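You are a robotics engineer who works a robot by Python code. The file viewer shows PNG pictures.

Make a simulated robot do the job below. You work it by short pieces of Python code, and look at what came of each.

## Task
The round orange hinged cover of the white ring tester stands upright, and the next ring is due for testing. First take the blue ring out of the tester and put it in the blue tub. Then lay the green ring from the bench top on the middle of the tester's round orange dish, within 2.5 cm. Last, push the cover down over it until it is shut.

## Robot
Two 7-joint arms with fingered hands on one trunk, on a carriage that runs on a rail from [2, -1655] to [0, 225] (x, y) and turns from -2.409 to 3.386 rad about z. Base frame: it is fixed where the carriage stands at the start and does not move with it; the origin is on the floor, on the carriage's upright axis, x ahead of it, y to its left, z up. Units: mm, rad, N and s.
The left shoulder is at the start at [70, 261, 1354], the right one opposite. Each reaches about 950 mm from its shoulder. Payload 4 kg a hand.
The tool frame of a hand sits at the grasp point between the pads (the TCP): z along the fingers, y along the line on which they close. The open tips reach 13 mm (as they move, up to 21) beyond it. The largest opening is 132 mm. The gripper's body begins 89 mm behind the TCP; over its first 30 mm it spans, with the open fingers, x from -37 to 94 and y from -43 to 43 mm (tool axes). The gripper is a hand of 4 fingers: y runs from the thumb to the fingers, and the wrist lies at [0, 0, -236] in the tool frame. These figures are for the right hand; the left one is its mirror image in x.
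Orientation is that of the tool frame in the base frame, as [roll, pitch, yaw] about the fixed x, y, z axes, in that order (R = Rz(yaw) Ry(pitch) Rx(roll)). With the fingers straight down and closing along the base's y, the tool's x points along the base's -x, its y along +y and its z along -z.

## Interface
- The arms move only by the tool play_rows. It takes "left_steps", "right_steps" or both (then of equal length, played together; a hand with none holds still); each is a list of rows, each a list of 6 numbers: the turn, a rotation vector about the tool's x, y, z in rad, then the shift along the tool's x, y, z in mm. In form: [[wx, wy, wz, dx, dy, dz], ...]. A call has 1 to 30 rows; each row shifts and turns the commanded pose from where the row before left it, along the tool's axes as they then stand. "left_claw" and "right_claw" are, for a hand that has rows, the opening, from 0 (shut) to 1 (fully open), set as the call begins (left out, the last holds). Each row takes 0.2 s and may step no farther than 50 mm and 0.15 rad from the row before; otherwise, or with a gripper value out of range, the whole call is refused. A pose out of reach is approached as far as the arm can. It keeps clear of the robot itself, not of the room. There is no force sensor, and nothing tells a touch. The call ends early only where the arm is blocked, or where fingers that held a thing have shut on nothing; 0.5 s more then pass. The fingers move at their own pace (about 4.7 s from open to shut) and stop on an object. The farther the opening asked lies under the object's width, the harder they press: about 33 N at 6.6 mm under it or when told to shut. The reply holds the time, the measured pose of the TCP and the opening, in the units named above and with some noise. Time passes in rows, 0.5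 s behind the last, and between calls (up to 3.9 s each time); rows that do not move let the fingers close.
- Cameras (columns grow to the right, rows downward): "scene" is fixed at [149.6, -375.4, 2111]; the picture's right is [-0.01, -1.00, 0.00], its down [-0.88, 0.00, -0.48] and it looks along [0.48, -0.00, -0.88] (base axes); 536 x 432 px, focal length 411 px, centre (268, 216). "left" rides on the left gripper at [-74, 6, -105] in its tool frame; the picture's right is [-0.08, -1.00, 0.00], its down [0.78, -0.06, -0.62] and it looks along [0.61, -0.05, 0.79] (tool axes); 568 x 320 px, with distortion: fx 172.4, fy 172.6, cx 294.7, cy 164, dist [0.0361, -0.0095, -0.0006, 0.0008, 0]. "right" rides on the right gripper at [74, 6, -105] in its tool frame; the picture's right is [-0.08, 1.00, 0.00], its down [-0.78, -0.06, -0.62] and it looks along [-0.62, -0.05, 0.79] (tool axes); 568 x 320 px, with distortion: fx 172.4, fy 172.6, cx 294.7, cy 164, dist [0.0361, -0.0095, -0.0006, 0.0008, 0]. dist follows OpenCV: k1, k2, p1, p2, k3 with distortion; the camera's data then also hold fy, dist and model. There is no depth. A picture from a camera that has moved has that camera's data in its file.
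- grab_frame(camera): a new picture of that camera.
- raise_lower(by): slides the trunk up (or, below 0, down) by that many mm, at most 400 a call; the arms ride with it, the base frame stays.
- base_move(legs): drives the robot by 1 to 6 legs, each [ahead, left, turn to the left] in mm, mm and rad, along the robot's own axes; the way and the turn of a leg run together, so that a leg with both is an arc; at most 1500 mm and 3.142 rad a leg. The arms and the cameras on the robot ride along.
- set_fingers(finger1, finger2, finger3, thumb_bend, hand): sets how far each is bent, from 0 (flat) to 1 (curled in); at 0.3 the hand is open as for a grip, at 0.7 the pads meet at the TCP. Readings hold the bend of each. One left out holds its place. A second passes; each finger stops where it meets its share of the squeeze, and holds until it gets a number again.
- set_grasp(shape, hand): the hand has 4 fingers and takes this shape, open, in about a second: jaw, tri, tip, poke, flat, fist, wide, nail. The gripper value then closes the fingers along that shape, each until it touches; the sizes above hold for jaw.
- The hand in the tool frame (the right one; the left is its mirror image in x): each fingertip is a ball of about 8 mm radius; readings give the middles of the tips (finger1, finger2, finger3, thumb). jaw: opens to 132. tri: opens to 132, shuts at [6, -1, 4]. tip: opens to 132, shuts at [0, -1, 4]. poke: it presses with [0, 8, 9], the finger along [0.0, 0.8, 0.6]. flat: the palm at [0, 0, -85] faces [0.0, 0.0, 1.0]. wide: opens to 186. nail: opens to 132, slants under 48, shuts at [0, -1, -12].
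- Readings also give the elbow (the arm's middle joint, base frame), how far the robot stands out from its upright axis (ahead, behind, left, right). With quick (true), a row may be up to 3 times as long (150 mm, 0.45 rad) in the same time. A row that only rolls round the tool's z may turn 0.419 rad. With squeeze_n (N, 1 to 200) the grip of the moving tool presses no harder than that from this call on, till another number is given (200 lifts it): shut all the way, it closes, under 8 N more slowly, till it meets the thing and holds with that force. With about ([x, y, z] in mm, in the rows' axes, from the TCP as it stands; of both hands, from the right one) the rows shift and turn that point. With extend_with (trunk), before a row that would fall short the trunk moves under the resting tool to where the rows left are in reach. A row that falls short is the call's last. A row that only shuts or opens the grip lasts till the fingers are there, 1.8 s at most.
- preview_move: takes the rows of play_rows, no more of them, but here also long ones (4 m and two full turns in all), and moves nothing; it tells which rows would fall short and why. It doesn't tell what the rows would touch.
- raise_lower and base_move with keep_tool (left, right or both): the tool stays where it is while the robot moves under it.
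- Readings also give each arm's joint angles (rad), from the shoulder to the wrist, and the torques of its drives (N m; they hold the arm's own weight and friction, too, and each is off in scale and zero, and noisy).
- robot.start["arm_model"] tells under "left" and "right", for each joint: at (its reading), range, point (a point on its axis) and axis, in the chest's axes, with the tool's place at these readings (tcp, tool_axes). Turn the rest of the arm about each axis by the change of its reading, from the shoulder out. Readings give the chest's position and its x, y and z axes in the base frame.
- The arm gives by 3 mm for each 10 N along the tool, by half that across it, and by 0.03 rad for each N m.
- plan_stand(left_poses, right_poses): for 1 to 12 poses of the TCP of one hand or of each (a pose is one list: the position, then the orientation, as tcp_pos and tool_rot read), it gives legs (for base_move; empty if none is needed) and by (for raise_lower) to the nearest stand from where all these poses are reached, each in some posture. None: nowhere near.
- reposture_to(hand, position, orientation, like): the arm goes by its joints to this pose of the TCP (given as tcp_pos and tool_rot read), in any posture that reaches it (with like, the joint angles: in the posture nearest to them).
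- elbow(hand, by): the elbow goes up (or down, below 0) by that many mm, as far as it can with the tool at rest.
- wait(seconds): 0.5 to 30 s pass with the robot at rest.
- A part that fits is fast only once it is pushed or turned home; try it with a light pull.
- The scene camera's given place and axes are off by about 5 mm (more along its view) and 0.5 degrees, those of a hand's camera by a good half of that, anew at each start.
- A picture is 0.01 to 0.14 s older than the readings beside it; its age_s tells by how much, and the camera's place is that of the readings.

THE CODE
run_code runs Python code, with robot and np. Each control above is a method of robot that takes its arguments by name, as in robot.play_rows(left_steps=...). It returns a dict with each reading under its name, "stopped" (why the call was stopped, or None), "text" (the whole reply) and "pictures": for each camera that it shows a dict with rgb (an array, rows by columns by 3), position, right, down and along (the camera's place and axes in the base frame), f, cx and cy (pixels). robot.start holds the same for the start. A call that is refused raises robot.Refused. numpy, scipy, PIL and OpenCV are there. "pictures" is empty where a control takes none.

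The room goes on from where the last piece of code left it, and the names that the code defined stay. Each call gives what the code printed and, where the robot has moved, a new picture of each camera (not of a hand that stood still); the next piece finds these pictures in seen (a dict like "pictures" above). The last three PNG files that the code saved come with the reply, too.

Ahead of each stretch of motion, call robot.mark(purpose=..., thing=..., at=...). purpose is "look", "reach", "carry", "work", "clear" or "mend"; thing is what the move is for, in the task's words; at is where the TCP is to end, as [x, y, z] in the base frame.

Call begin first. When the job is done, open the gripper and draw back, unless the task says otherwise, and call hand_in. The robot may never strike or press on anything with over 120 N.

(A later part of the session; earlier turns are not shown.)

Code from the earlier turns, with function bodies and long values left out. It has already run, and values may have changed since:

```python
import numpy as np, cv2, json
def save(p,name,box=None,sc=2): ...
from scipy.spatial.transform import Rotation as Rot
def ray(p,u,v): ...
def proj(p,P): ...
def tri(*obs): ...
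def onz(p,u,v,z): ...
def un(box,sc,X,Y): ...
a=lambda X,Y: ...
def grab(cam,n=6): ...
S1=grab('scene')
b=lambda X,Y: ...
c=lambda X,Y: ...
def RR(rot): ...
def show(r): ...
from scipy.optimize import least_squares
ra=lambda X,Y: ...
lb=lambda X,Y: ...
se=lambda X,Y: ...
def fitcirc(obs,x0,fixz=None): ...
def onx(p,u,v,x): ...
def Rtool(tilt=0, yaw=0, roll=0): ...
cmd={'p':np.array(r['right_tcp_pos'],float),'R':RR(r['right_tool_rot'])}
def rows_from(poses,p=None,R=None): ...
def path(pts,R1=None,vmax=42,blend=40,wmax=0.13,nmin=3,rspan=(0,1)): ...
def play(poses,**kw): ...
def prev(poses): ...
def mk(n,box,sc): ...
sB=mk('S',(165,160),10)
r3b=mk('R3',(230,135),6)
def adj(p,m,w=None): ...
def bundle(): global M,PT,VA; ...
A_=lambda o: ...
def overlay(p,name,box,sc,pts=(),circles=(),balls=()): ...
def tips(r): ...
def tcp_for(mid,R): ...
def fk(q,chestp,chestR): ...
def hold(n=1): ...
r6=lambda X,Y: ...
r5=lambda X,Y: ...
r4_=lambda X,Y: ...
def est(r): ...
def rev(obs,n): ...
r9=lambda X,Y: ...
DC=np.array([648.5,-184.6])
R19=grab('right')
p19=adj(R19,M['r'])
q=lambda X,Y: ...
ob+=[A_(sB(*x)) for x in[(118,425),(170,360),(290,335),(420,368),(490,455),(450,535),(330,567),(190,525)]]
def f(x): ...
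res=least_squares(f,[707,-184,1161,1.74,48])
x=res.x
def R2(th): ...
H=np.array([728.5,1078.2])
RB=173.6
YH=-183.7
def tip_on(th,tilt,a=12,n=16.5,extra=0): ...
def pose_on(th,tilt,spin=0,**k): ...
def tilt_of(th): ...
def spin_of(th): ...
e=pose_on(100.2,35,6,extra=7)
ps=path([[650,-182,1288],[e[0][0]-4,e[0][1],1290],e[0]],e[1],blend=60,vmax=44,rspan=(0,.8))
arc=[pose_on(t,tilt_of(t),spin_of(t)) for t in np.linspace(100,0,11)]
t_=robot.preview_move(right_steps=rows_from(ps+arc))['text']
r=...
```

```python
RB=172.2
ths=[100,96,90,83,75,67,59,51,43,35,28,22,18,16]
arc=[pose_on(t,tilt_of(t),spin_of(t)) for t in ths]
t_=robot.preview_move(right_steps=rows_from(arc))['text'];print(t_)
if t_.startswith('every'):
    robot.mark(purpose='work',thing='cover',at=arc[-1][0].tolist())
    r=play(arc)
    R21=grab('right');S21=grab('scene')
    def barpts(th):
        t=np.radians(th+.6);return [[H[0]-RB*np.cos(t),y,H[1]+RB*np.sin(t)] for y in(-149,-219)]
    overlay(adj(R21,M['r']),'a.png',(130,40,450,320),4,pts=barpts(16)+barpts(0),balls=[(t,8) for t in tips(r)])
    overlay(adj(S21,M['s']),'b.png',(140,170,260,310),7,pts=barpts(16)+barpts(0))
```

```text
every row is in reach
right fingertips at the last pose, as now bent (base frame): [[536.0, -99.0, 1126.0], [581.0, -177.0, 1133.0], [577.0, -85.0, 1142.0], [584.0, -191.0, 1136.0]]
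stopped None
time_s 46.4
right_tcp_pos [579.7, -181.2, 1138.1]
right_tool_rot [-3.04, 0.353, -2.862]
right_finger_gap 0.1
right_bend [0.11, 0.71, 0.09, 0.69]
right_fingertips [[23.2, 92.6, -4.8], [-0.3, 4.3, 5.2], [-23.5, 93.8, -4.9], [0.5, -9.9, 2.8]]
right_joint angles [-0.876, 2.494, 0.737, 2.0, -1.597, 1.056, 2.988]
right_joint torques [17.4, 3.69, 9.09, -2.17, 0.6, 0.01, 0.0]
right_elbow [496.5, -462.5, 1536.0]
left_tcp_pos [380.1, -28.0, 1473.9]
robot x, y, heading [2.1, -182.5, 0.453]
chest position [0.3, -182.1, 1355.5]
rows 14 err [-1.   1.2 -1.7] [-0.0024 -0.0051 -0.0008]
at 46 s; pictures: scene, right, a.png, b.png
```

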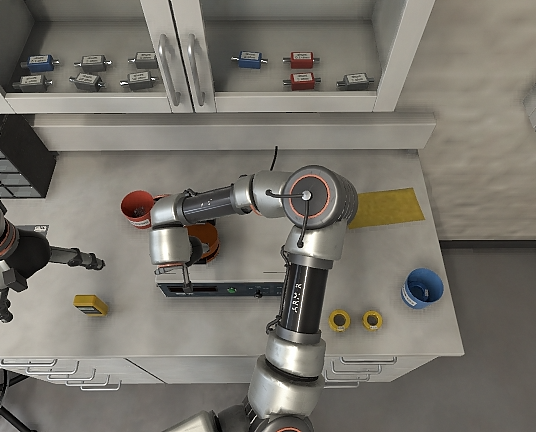

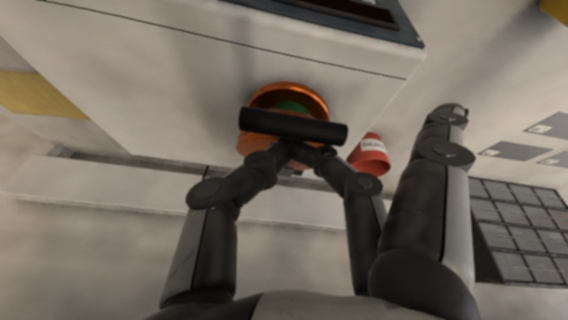

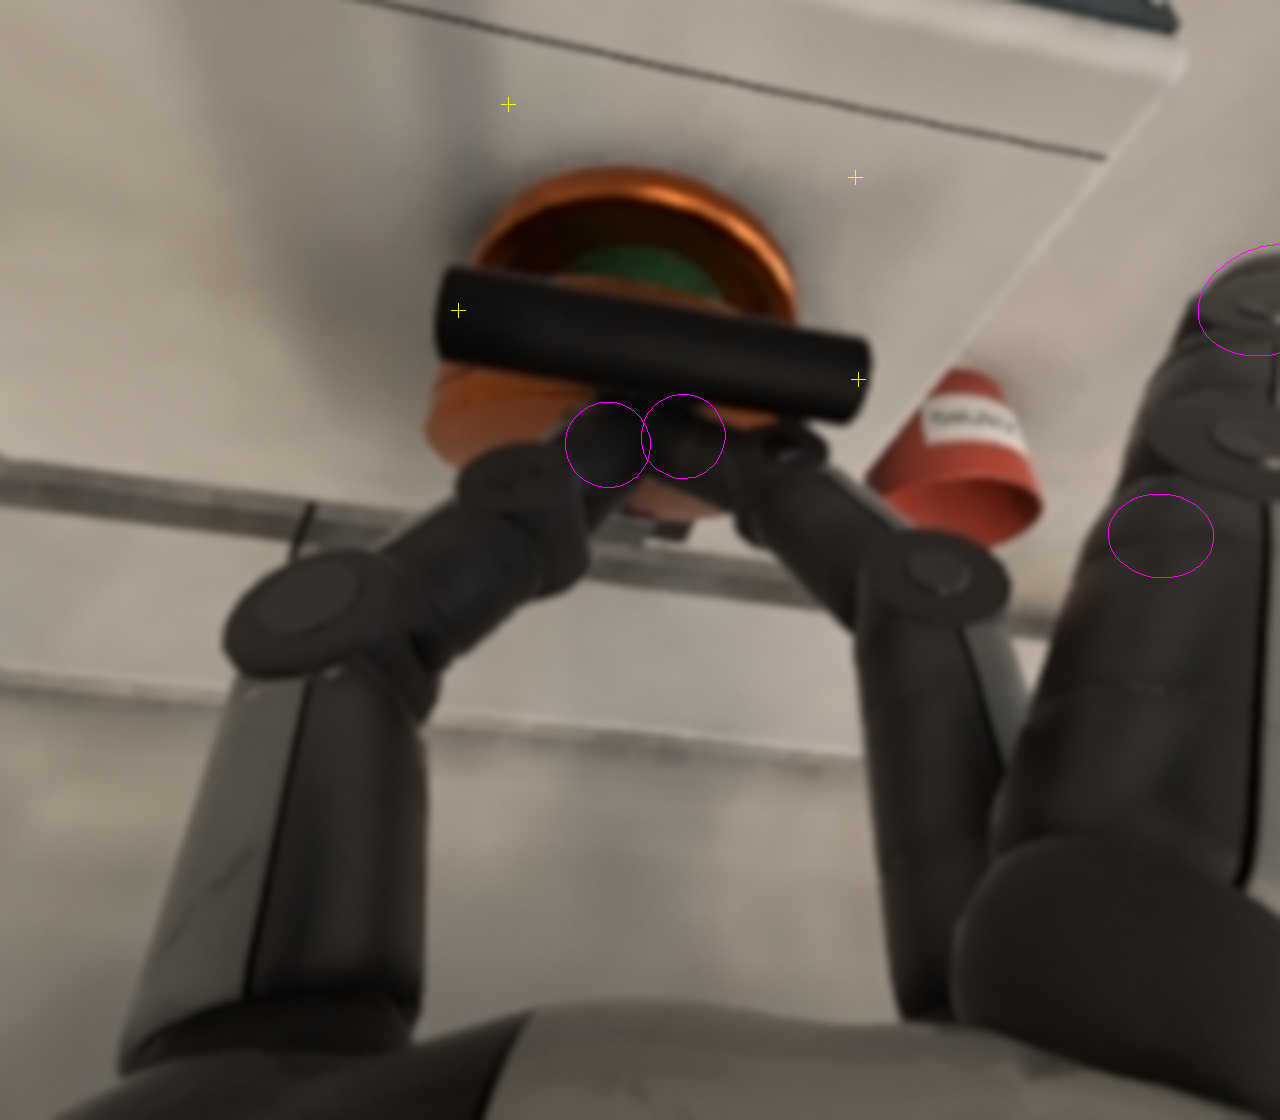

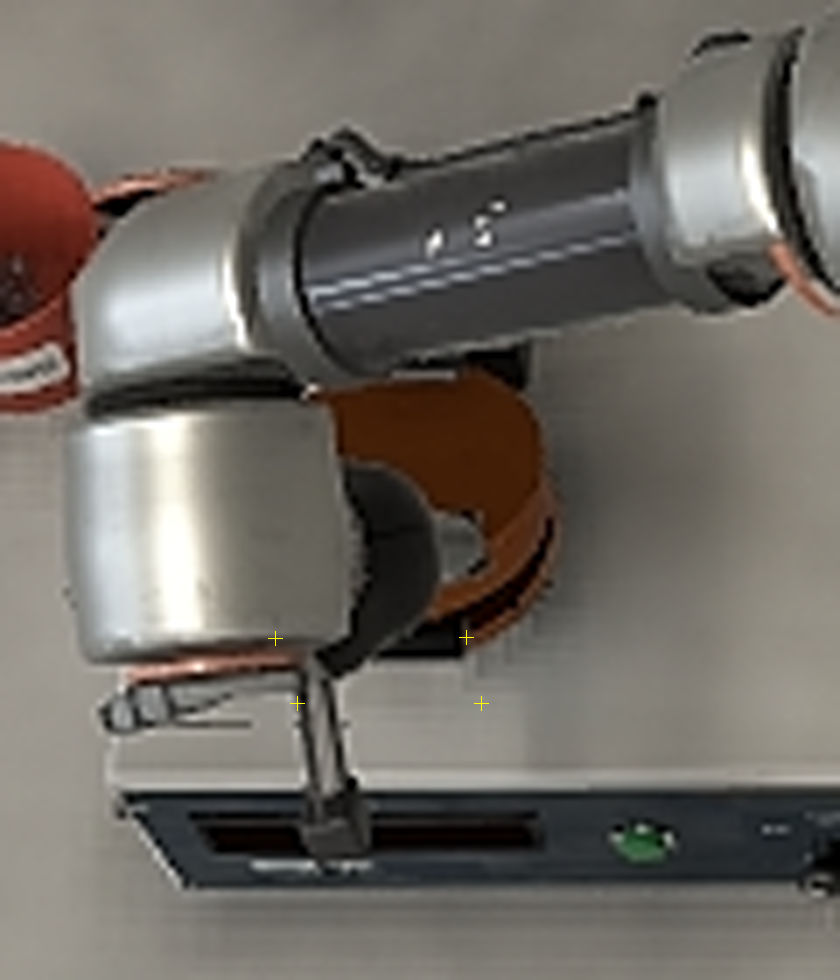

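```python
arc=[pose_on(t,tilt_of(t),15) for t in[13.5,9,4.5,1.5,-0.3,-1.2]]
t_=robot.preview_move(right_steps=rows_from(arc))['text'];print(t_)
if t_.startswith('every'):
    robot.mark(purpose='work',thing='cover',at=arc[-1][0].tolist())
    r=play(arc);print(est(r),cmd['p'])
    R22=grab('right');S22=grab('scene')
    overlay(adj(R22,M['r']),'a.png',(200,70,400,210),6,pts=barpts(0),circles=[([DC[0],DC[1],1040],56.5)])
    overlay(adj(S22,M['s']),'b.png',(140,170,260,310),7,pts=barpts(0))
```

```text
every row is in reach
right fingertips at the last pose, as now bent (base frame): [[526.0, -99.0, 1082.0], [571.0, -177.0, 1087.0], [567.0, -85.0, 1097.0], [574.0, -192.0, 1090.0]]
stopped None
time_s 48.0
right_tcp_pos [570.4, -181.9, 1096.2]
right_tool_rot [-3.057, 0.304, -2.866]
right_finger_gap 0.1
right_bend [0.1, 0.72, 0.08, 0.69]
right_fingertips [[22.5, 92.9, -3.9], [-0.4, 3.4, 4.8], [-23.4, 94.6, -6.9], [0.5, -9.9, 2.8]]
right_joint angles [-1.042, 2.449, 0.834, 1.986, -1.677, 1.1, 3.009]
right_joint torques [15.01, 3.06, 6.97, -0.4, 0.94, -0.19, 0.06]
right_elbow [516.3, -468.5, 1487.3]
left_tcp_pos [377.7, -27.6, 1474.5]
robot x, y, heading [2.1, -182.5, 0.453]
chest position [0.1, -182.5, 1355.4]
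rows 6 err [0.1 0.5 2.1] [-0.0004 -0.001   0.0008]
[ 570.66455762 -181.82939323 1096.16449212] [ 570.34915543 -182.44429643 1094.14279341]
at 48 s; pictures: scene, right, a.png, b.png
```

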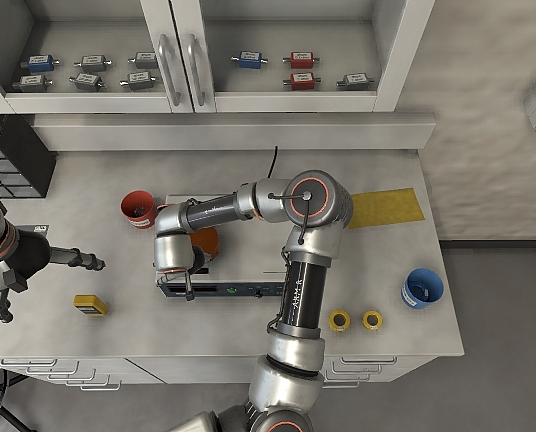

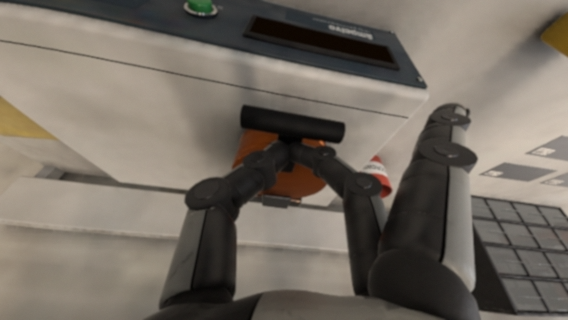

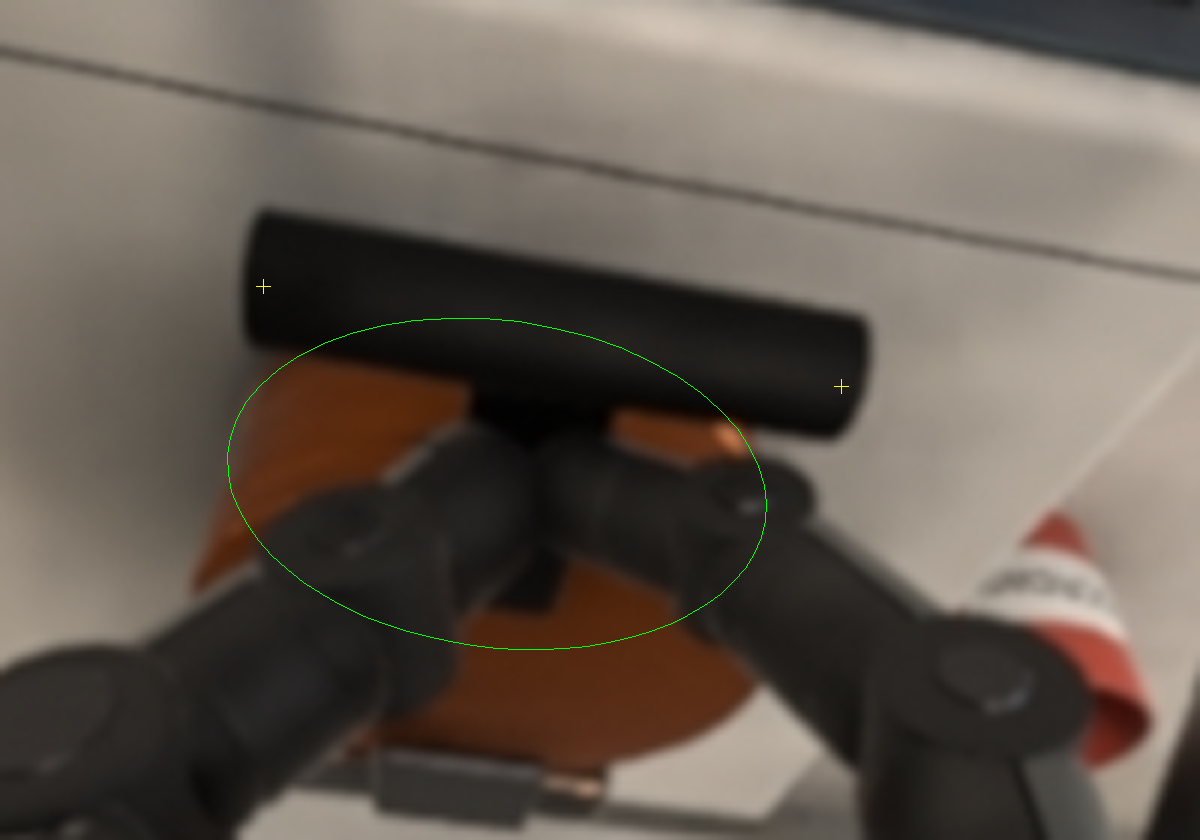

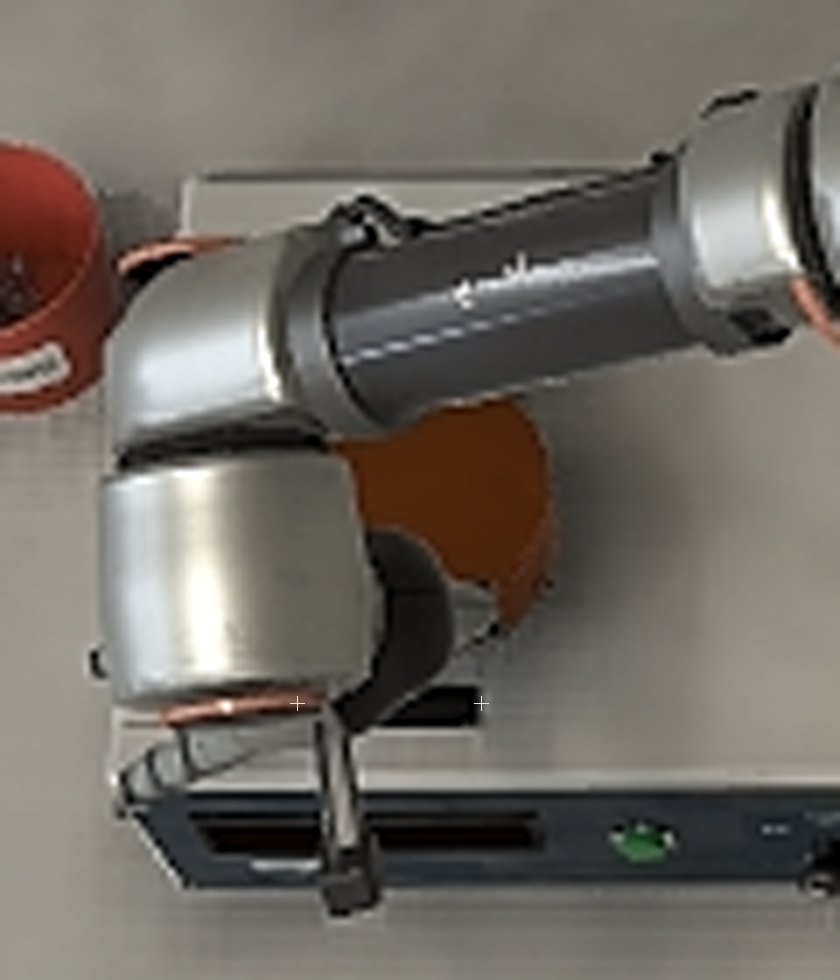

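```python
p0=cmd['p'].copy()
robot.mark(purpose='work',thing='cover',at=(p0+[0,0,-4]).tolist())
r=play([(p0+[0,0,-2],cmd['R']),(p0+[0,0,-4],cmd['R'])]);print(est(r))
R23=grab('right');S23=grab('scene')
overlay(adj(R23,M['r']),'a.png',(200,70,400,210),6,pts=barpts(0),circles=[([DC[0],DC[1],1040],56.5)])
```

```text
stopped None
time_s 48.9
right_tcp_pos [569.0, -182.7, 1095.7]
right_tool_rot [-3.055, 0.306, -2.866]
right_finger_gap 0.1
right_bend [0.09, 0.73, 0.11, 0.7]
right_fingertips [[23.4, 93.2, -5.0], [0.0, 1.5, 4.3], [-22.8, 94.3, -5.9], [0.0, -10.6, 4.5]]
right_joint angles [-1.082, 2.424, 0.89, 1.986, -1.7, 1.143, 3.005]
right_joint torques [11.17, 3.9, 4.1, 0.29, 0.88, -0.66, 0.06]
right_elbow [519.8, -473.8, 1475.1]
left_tcp_pos [376.5, -27.6, 1474.4]
robot x, y, heading [2.1, -182.5, 0.453]
chest position [-2.1, -183.0, 1355.0]
rows 2 err [-1.3 -0.3  5.6] [-0.0017 -0.0035  0.0002]
[ 570.00234007 -181.94468695 1095.7574266 ]
at 49 s; pictures: scene, a.png
```

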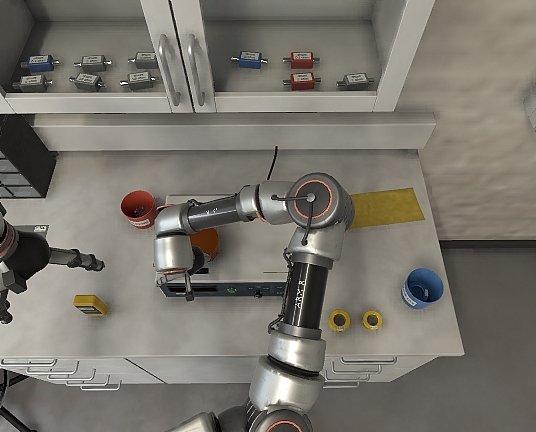

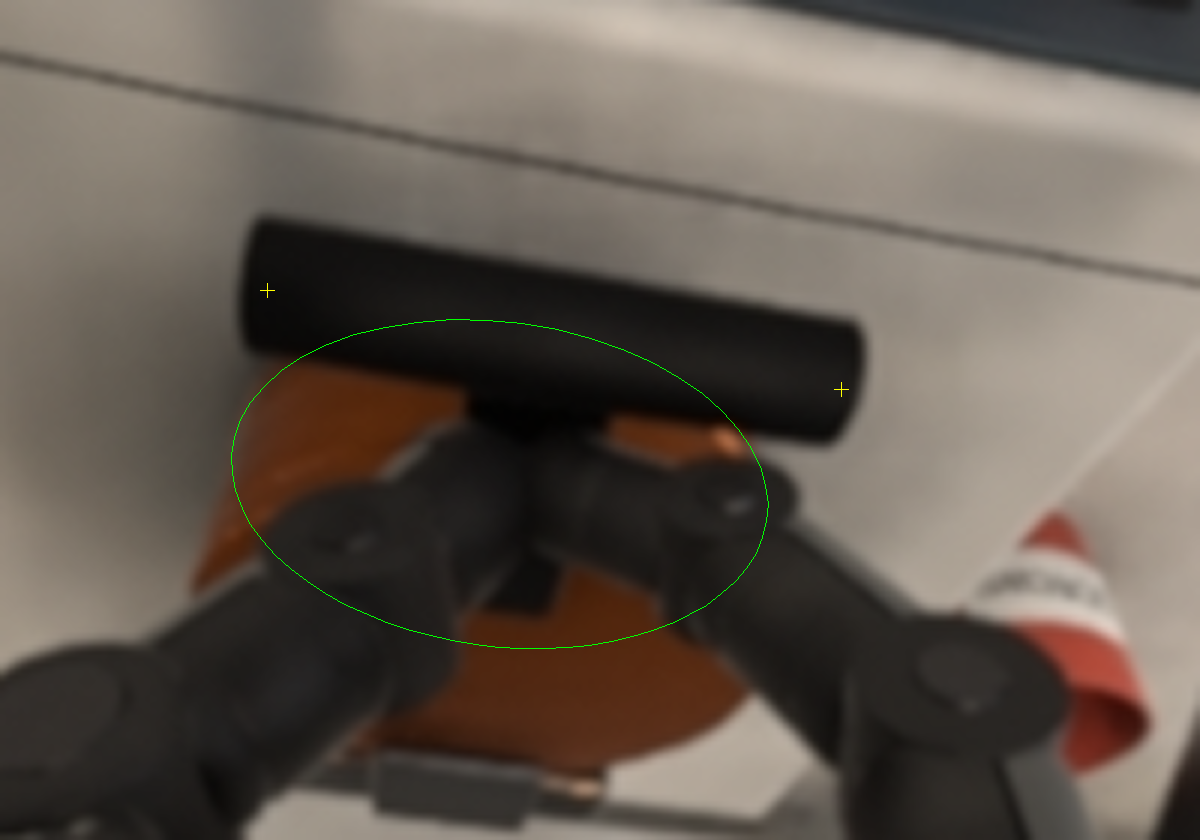

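```python
tg=np.array([500,-400,1200.])
ps=path([cmd['p']+[-5,-3,65],tg],Rtool(8,20),blend=45,vmax=40)
t_=robot.preview_move(right_steps=rows_from(ps))['text'];print(t_)
if t_.startswith('every'):
    robot.mark(purpose='clear',thing='cover',at=tg.tolist())
    r=play(ps,right_claw=1)
    R24=grab('right');S24=grab('scene')
    p=adj(R24,M['r']);u,v=proj(p,[630,-184,1055])[0].astype(int)
    overlay(p,'a.png',(max(u-60,0),max(v-55,0),u+60,v+55),8,pts=barpts(0))
    overlay(adj(S24,M['s']),'b.png',(140,170,260,310),7,pts=barpts(0))
    save(np.vstack([S1['rgb'][140:360,40:480],S24['rgb'][140:360,40:480]]),'c.png',None,3)
```

```text
every row is in reach
right fingertips at the last pose, as now bent (base frame): [[446.0, -319.0, 1200.0], [500.0, -397.0, 1195.0], [488.0, -304.0, 1208.0], [504.0, -410.0, 1195.0]]
stopped None
time_s 51.4
right_tcp_pos [501.3, -399.1, 1199.2]
right_tool_rot [-3.141, 0.138, -2.791]
right_finger_gap 132.2
right_bend [0.03, 0.3, 0.0, 0.3]
right_fingertips [[23.4, 100.3, -10.2], [0.0, 74.0, 5.0], [-22.8, 103.6, -12.9], [0.1, -76.9, 4.3]]
right_joint angles [-0.457, 1.525, 0.768, 2.244, -1.503, 1.738, 2.32]
right_joint torques [7.9, 15.89, 9.76, -0.57, 1.1, -0.03, 0.07]
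right_elbow [359.1, -714.1, 1349.7]
left_tcp_pos [379.4, -27.2, 1473.7]
robot x, y, heading [2.0, -182.5, 0.453]
chest position [1.6, -182.8, 1353.7]
rows 10 err [ 1.3  0.9 -0.8] [-0.0011  0.0013  0.0014]
at 51 s; pictures: scene, right, a.png, b.png, c.png
```

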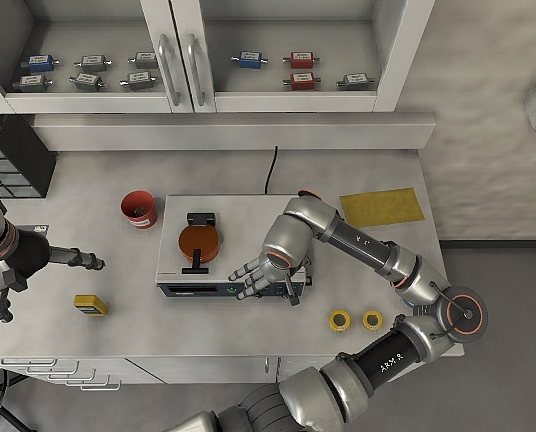

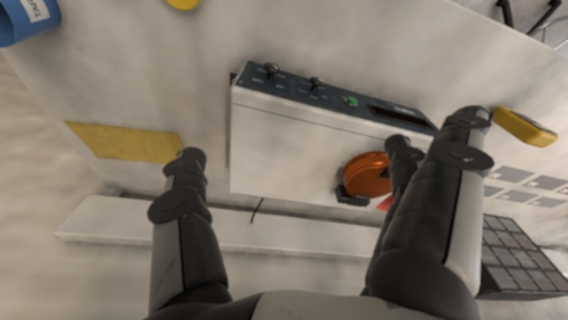

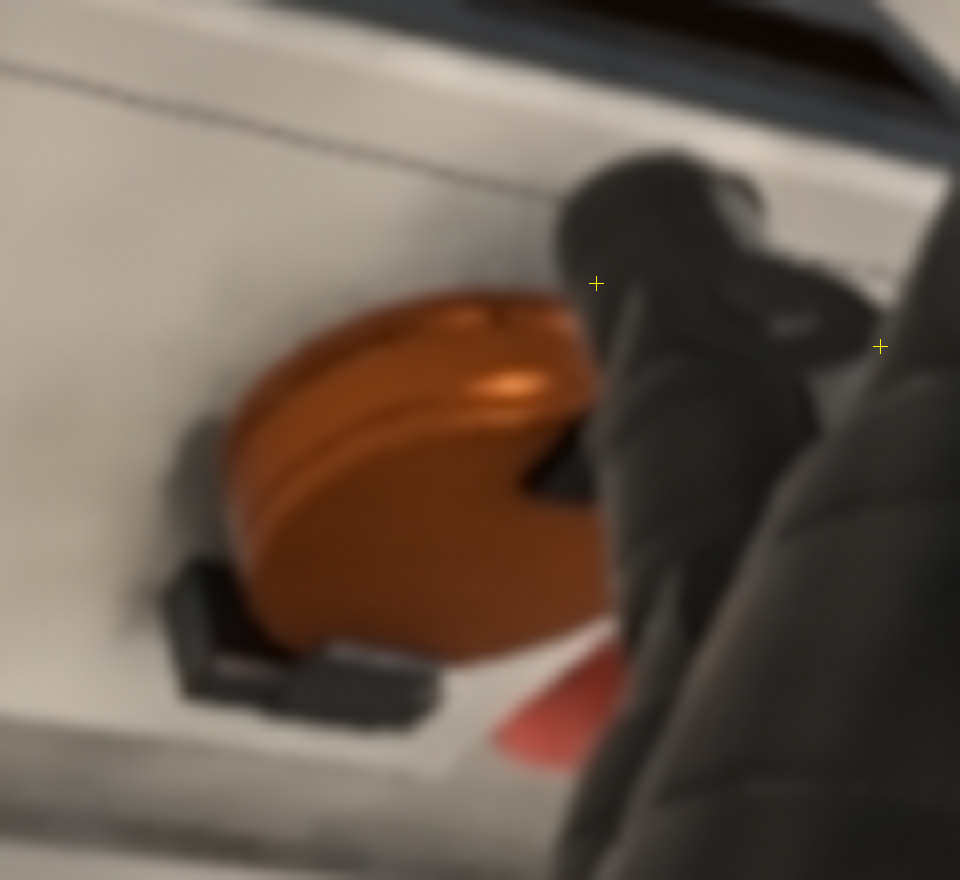

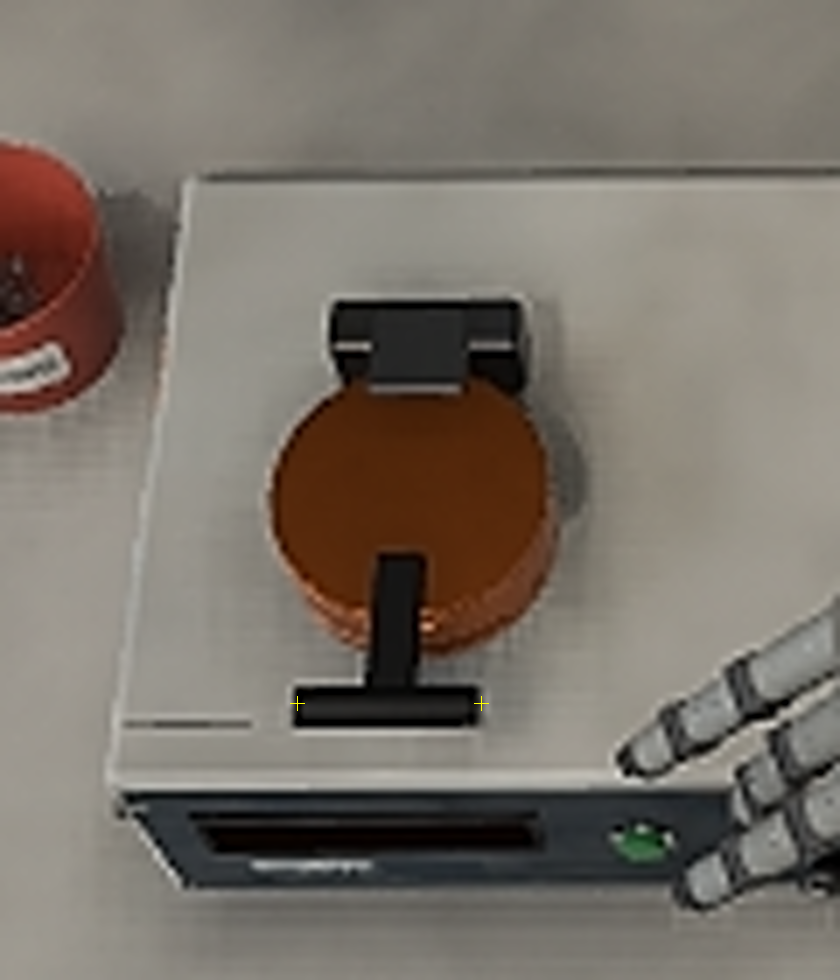

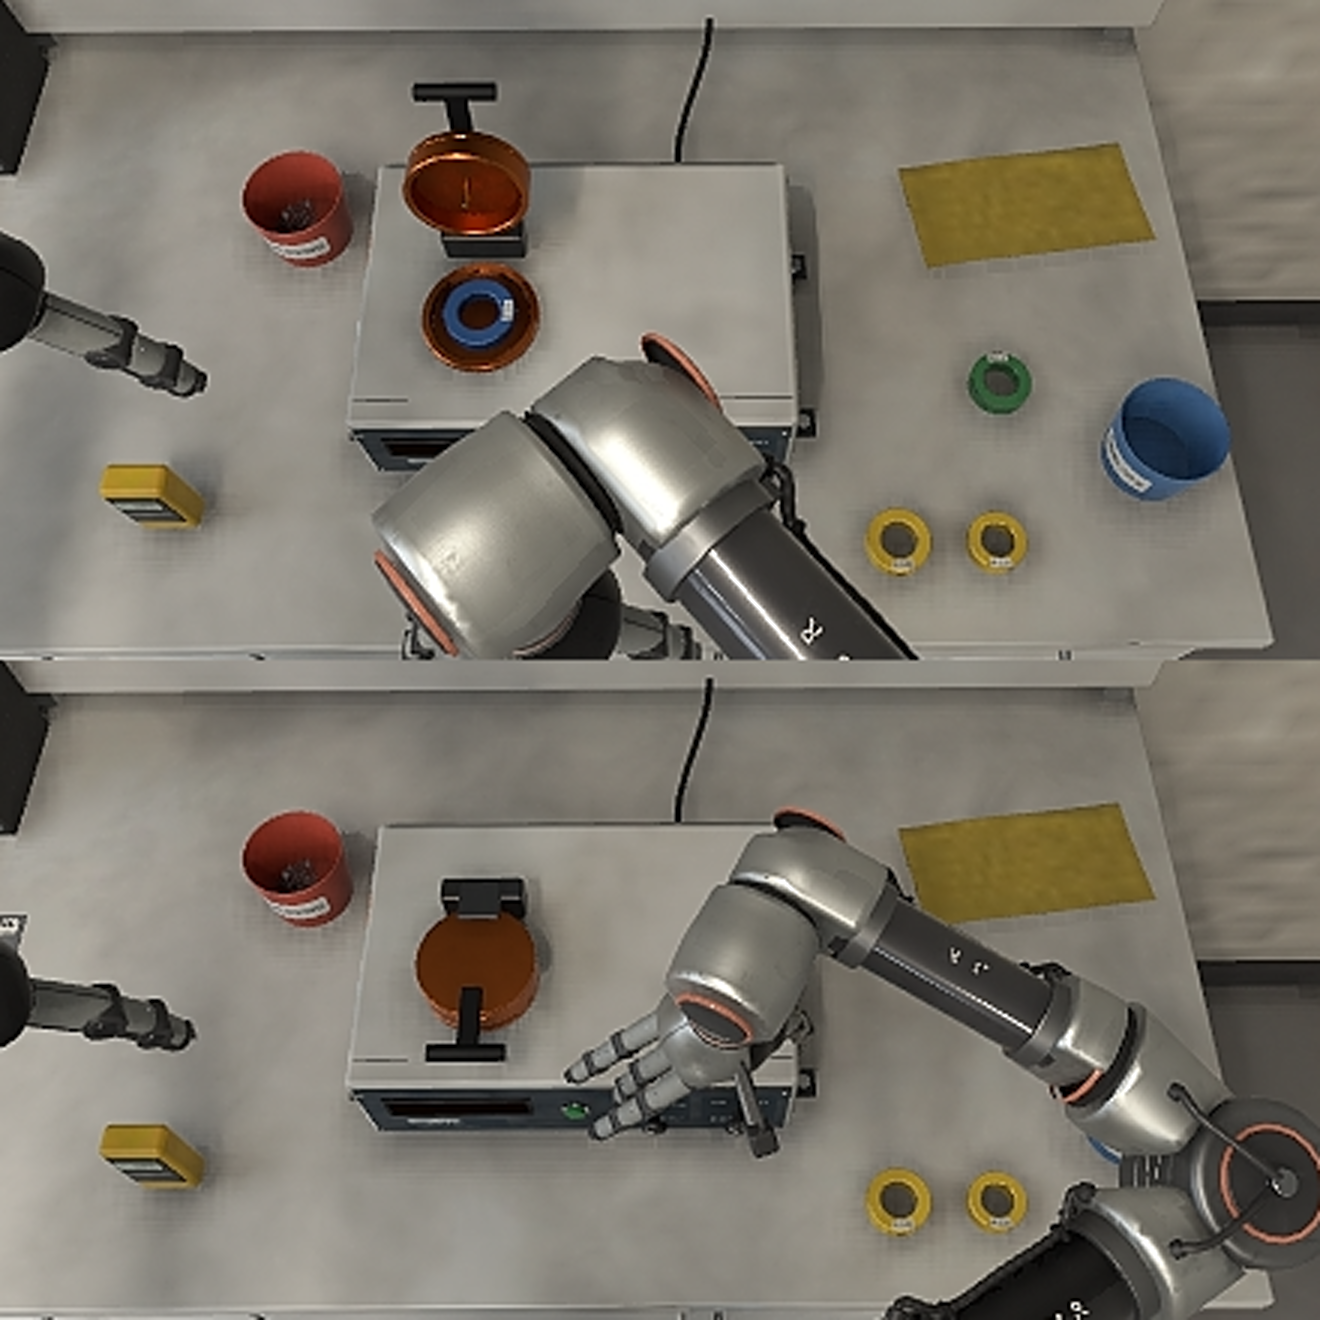

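Request:
hand_in()

```text
Handed in.
```

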